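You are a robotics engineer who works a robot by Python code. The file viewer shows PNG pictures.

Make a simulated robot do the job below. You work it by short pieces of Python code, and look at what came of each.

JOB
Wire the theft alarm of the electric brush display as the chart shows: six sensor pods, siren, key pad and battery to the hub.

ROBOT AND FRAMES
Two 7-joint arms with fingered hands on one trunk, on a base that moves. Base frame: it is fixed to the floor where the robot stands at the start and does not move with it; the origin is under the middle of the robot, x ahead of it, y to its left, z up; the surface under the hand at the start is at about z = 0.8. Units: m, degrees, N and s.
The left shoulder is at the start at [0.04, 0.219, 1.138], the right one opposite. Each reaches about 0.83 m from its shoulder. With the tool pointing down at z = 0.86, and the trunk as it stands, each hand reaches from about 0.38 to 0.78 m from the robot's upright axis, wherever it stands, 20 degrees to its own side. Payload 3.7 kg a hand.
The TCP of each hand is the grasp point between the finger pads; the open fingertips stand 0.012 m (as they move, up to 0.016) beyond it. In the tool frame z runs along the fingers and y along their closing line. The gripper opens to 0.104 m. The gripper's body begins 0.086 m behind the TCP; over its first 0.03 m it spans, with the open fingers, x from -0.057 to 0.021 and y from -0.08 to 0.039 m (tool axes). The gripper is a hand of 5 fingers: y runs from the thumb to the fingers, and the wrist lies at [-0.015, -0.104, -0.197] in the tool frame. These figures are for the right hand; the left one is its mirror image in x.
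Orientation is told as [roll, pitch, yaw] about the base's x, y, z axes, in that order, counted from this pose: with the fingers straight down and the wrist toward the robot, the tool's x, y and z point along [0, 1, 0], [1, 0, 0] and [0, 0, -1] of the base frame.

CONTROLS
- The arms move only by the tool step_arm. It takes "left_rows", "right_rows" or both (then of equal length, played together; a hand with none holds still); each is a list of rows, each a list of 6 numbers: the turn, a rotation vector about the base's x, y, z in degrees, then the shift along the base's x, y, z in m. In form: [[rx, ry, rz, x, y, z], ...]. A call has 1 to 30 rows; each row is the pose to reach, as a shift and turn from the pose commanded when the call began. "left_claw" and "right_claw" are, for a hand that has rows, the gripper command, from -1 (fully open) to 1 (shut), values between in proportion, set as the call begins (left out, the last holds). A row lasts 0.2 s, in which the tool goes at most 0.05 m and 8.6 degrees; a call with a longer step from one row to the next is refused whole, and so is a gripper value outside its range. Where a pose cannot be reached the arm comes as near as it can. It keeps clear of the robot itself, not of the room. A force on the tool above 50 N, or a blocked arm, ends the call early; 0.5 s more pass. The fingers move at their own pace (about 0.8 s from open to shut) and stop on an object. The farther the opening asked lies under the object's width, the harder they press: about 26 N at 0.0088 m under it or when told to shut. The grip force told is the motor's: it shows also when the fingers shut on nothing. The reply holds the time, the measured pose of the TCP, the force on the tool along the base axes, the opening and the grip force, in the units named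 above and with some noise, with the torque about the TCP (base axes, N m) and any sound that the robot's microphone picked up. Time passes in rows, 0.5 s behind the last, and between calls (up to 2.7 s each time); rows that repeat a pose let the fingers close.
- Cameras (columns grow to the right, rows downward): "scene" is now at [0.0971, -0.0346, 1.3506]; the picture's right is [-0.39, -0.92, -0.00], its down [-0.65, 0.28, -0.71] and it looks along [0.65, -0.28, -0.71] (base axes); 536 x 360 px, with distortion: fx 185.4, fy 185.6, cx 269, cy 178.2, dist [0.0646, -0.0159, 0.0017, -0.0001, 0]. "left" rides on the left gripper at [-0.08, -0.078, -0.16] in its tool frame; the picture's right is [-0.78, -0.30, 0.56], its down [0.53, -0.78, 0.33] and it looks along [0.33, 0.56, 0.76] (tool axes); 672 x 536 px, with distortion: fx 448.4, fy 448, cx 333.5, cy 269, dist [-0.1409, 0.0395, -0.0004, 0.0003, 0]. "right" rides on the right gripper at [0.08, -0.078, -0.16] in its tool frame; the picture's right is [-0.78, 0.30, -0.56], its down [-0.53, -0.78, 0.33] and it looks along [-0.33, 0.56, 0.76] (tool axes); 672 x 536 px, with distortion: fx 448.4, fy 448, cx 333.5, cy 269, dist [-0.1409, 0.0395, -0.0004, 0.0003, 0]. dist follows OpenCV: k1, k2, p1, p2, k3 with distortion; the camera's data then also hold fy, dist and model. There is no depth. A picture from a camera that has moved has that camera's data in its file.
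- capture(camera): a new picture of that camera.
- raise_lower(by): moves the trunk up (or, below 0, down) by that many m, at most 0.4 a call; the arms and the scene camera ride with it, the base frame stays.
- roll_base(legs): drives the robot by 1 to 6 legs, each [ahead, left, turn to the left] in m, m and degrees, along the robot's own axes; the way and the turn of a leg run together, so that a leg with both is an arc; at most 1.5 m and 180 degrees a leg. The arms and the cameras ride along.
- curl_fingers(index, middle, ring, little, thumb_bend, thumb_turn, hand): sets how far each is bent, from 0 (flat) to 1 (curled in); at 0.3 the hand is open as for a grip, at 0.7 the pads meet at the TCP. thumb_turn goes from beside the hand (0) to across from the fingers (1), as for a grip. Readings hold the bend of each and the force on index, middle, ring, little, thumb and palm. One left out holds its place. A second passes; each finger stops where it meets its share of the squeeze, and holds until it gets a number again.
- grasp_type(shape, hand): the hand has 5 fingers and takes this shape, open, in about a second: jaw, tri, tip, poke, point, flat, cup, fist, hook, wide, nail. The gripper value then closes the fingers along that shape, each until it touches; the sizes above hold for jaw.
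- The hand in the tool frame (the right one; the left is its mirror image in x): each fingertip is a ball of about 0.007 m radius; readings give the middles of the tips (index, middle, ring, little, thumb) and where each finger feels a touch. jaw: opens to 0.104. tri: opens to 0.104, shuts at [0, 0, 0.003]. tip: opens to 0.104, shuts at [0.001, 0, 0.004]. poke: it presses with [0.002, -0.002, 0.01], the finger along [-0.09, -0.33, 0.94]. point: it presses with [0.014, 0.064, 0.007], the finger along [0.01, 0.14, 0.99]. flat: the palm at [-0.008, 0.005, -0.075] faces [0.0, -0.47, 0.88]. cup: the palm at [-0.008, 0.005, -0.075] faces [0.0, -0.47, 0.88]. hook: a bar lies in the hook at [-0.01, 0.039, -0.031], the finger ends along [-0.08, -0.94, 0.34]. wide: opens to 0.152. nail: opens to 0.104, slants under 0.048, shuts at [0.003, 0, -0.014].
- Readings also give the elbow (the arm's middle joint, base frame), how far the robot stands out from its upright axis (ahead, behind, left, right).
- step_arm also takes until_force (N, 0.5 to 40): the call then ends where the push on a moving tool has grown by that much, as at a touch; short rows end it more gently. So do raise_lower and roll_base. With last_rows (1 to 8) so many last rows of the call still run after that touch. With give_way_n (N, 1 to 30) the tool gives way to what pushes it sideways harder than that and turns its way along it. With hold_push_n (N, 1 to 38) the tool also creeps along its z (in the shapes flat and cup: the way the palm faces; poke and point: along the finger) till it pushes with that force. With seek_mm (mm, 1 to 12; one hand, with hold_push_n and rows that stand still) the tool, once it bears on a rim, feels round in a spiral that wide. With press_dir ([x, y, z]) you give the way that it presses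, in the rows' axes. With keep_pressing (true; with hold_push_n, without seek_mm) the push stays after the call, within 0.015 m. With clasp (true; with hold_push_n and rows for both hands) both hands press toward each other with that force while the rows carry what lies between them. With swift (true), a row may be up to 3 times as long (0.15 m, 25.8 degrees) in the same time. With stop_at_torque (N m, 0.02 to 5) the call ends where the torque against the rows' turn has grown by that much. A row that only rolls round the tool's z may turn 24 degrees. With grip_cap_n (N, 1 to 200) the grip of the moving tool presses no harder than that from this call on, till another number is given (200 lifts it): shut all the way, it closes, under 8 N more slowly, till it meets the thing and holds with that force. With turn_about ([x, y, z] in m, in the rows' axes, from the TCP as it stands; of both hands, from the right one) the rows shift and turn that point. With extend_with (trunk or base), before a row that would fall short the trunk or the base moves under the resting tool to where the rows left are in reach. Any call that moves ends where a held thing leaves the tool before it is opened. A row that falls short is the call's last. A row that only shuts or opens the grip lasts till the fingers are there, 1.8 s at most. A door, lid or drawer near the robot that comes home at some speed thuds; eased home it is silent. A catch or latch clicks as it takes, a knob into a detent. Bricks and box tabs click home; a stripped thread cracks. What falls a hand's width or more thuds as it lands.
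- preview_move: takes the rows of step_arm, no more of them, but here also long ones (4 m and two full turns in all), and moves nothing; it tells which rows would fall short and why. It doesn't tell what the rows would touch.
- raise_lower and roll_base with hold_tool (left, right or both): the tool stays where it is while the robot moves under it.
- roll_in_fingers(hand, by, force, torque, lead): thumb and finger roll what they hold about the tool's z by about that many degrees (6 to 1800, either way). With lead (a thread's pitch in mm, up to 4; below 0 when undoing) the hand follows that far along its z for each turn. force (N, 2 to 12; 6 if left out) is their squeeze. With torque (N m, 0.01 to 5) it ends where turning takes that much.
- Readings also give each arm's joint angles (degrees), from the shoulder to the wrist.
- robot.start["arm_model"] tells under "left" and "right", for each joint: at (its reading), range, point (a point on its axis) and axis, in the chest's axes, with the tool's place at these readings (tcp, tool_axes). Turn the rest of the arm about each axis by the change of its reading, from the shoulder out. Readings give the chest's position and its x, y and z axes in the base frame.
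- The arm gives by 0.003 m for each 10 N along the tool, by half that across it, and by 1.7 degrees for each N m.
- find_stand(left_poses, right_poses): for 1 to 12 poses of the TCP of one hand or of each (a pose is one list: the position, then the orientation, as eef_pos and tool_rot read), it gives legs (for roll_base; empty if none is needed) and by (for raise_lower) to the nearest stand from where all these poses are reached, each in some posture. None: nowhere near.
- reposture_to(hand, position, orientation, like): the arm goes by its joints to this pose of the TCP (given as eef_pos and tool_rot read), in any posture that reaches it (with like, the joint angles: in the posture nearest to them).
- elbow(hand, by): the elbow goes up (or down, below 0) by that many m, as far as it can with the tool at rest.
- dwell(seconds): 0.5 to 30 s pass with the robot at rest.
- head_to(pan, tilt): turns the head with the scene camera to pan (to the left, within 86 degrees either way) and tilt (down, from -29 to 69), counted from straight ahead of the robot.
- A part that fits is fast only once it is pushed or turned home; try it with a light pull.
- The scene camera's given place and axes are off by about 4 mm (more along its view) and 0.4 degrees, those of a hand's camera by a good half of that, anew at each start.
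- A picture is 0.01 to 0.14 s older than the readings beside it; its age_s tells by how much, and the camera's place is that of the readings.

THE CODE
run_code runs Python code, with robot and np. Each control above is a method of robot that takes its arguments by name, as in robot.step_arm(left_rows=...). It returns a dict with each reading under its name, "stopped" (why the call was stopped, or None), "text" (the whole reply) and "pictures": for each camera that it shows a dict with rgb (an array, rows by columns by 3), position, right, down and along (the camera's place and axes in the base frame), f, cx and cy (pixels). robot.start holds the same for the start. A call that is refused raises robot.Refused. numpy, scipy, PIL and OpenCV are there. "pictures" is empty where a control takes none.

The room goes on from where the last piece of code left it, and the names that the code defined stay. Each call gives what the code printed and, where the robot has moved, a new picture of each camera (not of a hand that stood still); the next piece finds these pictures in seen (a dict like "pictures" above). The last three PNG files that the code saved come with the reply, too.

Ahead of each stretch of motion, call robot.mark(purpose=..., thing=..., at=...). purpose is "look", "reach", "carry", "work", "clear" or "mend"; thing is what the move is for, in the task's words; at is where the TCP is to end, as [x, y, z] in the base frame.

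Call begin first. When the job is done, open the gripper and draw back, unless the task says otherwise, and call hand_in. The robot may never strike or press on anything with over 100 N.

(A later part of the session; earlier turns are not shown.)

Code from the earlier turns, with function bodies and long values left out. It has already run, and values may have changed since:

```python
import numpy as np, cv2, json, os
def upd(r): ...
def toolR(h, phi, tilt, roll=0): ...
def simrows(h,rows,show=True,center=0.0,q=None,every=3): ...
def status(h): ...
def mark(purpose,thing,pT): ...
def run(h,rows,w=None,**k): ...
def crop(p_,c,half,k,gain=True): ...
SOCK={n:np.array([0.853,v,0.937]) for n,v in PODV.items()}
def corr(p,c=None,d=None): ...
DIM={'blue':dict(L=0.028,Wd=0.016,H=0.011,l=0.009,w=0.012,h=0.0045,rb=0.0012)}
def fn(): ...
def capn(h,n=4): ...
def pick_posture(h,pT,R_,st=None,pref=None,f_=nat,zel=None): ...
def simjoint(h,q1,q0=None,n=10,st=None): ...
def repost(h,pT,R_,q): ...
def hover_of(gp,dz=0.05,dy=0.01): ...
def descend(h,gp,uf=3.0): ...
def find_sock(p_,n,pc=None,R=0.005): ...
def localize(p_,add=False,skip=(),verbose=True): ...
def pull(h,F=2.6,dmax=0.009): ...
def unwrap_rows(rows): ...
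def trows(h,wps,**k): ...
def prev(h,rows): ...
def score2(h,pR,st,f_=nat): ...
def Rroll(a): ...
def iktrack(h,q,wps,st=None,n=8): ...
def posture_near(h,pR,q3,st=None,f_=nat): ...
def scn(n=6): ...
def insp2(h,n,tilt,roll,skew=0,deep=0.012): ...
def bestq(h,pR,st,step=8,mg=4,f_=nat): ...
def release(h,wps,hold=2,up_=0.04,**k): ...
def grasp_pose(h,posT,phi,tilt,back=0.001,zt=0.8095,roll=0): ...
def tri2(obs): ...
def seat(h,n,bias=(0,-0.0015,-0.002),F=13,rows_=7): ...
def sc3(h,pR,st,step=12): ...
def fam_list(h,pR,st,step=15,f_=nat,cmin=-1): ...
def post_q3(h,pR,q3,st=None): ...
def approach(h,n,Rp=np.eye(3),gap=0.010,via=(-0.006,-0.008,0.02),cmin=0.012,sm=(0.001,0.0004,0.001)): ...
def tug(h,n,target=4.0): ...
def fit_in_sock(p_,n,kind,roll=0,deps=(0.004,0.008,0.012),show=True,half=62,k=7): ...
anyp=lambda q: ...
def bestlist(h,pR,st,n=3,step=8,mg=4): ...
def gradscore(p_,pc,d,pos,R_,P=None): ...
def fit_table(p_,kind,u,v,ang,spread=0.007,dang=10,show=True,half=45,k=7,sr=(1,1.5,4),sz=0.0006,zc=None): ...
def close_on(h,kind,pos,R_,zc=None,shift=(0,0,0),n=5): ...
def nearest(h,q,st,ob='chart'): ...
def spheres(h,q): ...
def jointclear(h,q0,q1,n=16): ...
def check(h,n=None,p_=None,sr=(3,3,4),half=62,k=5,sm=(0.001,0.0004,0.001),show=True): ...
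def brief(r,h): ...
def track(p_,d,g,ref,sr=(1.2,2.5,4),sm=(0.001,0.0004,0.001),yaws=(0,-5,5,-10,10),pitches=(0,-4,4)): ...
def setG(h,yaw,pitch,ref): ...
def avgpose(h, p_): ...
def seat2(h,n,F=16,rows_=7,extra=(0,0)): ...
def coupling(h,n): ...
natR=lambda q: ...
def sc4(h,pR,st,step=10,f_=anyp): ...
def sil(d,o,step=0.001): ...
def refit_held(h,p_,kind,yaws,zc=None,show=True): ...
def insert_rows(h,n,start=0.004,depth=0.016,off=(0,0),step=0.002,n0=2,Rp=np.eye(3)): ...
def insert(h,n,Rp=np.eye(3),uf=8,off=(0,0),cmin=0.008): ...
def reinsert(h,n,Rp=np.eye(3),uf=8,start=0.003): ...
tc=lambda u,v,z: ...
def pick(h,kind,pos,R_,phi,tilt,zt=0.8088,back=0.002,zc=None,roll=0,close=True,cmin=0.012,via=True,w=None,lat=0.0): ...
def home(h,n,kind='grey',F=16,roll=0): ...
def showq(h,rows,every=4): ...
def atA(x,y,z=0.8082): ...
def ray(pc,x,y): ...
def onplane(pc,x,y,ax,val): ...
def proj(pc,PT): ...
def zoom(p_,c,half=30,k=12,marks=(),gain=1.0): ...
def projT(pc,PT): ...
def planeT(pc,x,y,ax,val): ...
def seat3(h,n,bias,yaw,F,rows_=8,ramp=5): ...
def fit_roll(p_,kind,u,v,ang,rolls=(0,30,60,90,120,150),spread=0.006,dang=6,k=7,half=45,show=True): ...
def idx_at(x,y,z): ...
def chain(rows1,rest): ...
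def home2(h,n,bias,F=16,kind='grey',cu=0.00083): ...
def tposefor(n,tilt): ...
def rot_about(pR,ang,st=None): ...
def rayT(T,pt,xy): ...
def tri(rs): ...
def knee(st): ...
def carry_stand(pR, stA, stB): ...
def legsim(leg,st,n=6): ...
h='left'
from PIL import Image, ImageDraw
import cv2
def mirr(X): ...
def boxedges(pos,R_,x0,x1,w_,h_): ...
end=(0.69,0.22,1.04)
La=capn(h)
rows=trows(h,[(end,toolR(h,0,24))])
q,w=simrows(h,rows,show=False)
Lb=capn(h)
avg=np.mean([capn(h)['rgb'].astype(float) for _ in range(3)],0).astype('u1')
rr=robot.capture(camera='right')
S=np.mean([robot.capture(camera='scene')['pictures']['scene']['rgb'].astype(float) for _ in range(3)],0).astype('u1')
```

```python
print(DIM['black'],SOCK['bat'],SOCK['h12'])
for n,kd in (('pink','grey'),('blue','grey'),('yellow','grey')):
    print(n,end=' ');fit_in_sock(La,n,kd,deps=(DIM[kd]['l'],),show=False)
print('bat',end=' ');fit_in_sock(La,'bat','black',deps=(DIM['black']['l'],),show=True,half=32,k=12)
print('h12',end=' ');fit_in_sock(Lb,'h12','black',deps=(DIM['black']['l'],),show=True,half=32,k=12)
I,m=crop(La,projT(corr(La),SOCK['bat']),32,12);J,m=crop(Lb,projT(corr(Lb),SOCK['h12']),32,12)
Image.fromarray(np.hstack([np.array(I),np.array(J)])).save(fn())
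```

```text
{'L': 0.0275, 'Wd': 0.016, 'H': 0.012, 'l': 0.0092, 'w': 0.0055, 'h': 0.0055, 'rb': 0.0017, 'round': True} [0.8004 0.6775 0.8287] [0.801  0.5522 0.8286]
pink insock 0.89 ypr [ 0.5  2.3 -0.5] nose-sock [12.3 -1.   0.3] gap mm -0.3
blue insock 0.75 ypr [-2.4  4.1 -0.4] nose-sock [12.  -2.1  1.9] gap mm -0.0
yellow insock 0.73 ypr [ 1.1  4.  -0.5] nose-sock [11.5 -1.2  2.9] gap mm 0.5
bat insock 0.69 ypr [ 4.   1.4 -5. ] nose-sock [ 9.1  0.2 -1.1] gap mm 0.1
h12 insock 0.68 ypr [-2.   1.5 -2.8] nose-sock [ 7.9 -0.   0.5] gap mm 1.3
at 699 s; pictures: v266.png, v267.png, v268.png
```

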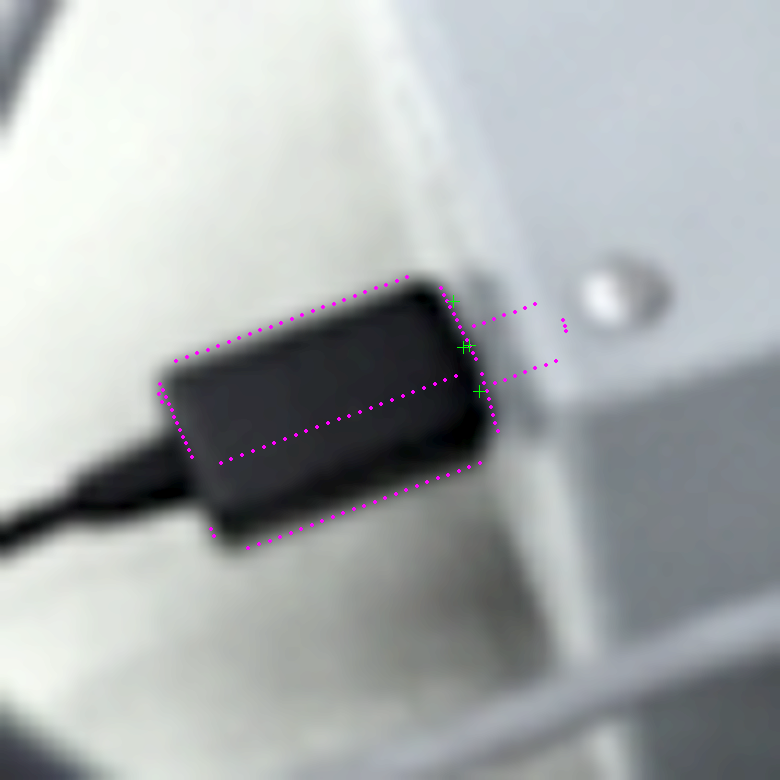

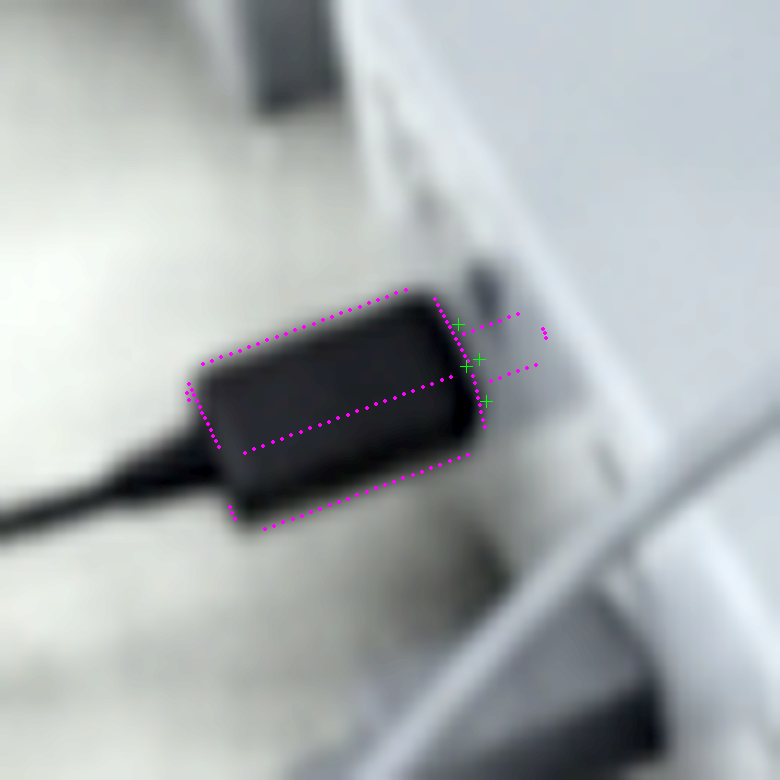

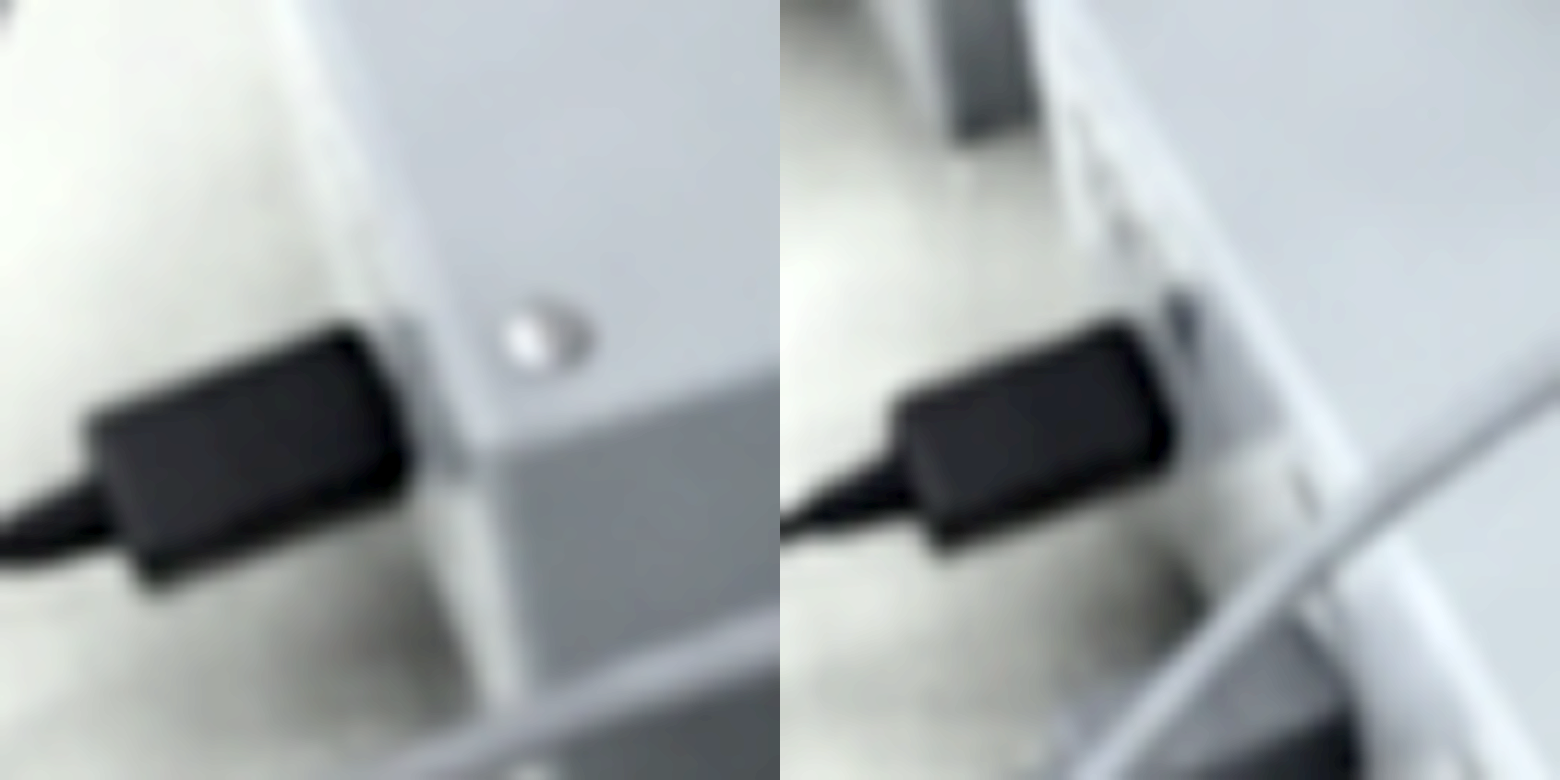

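Request:
hand_in()

```text
Handed in.
```

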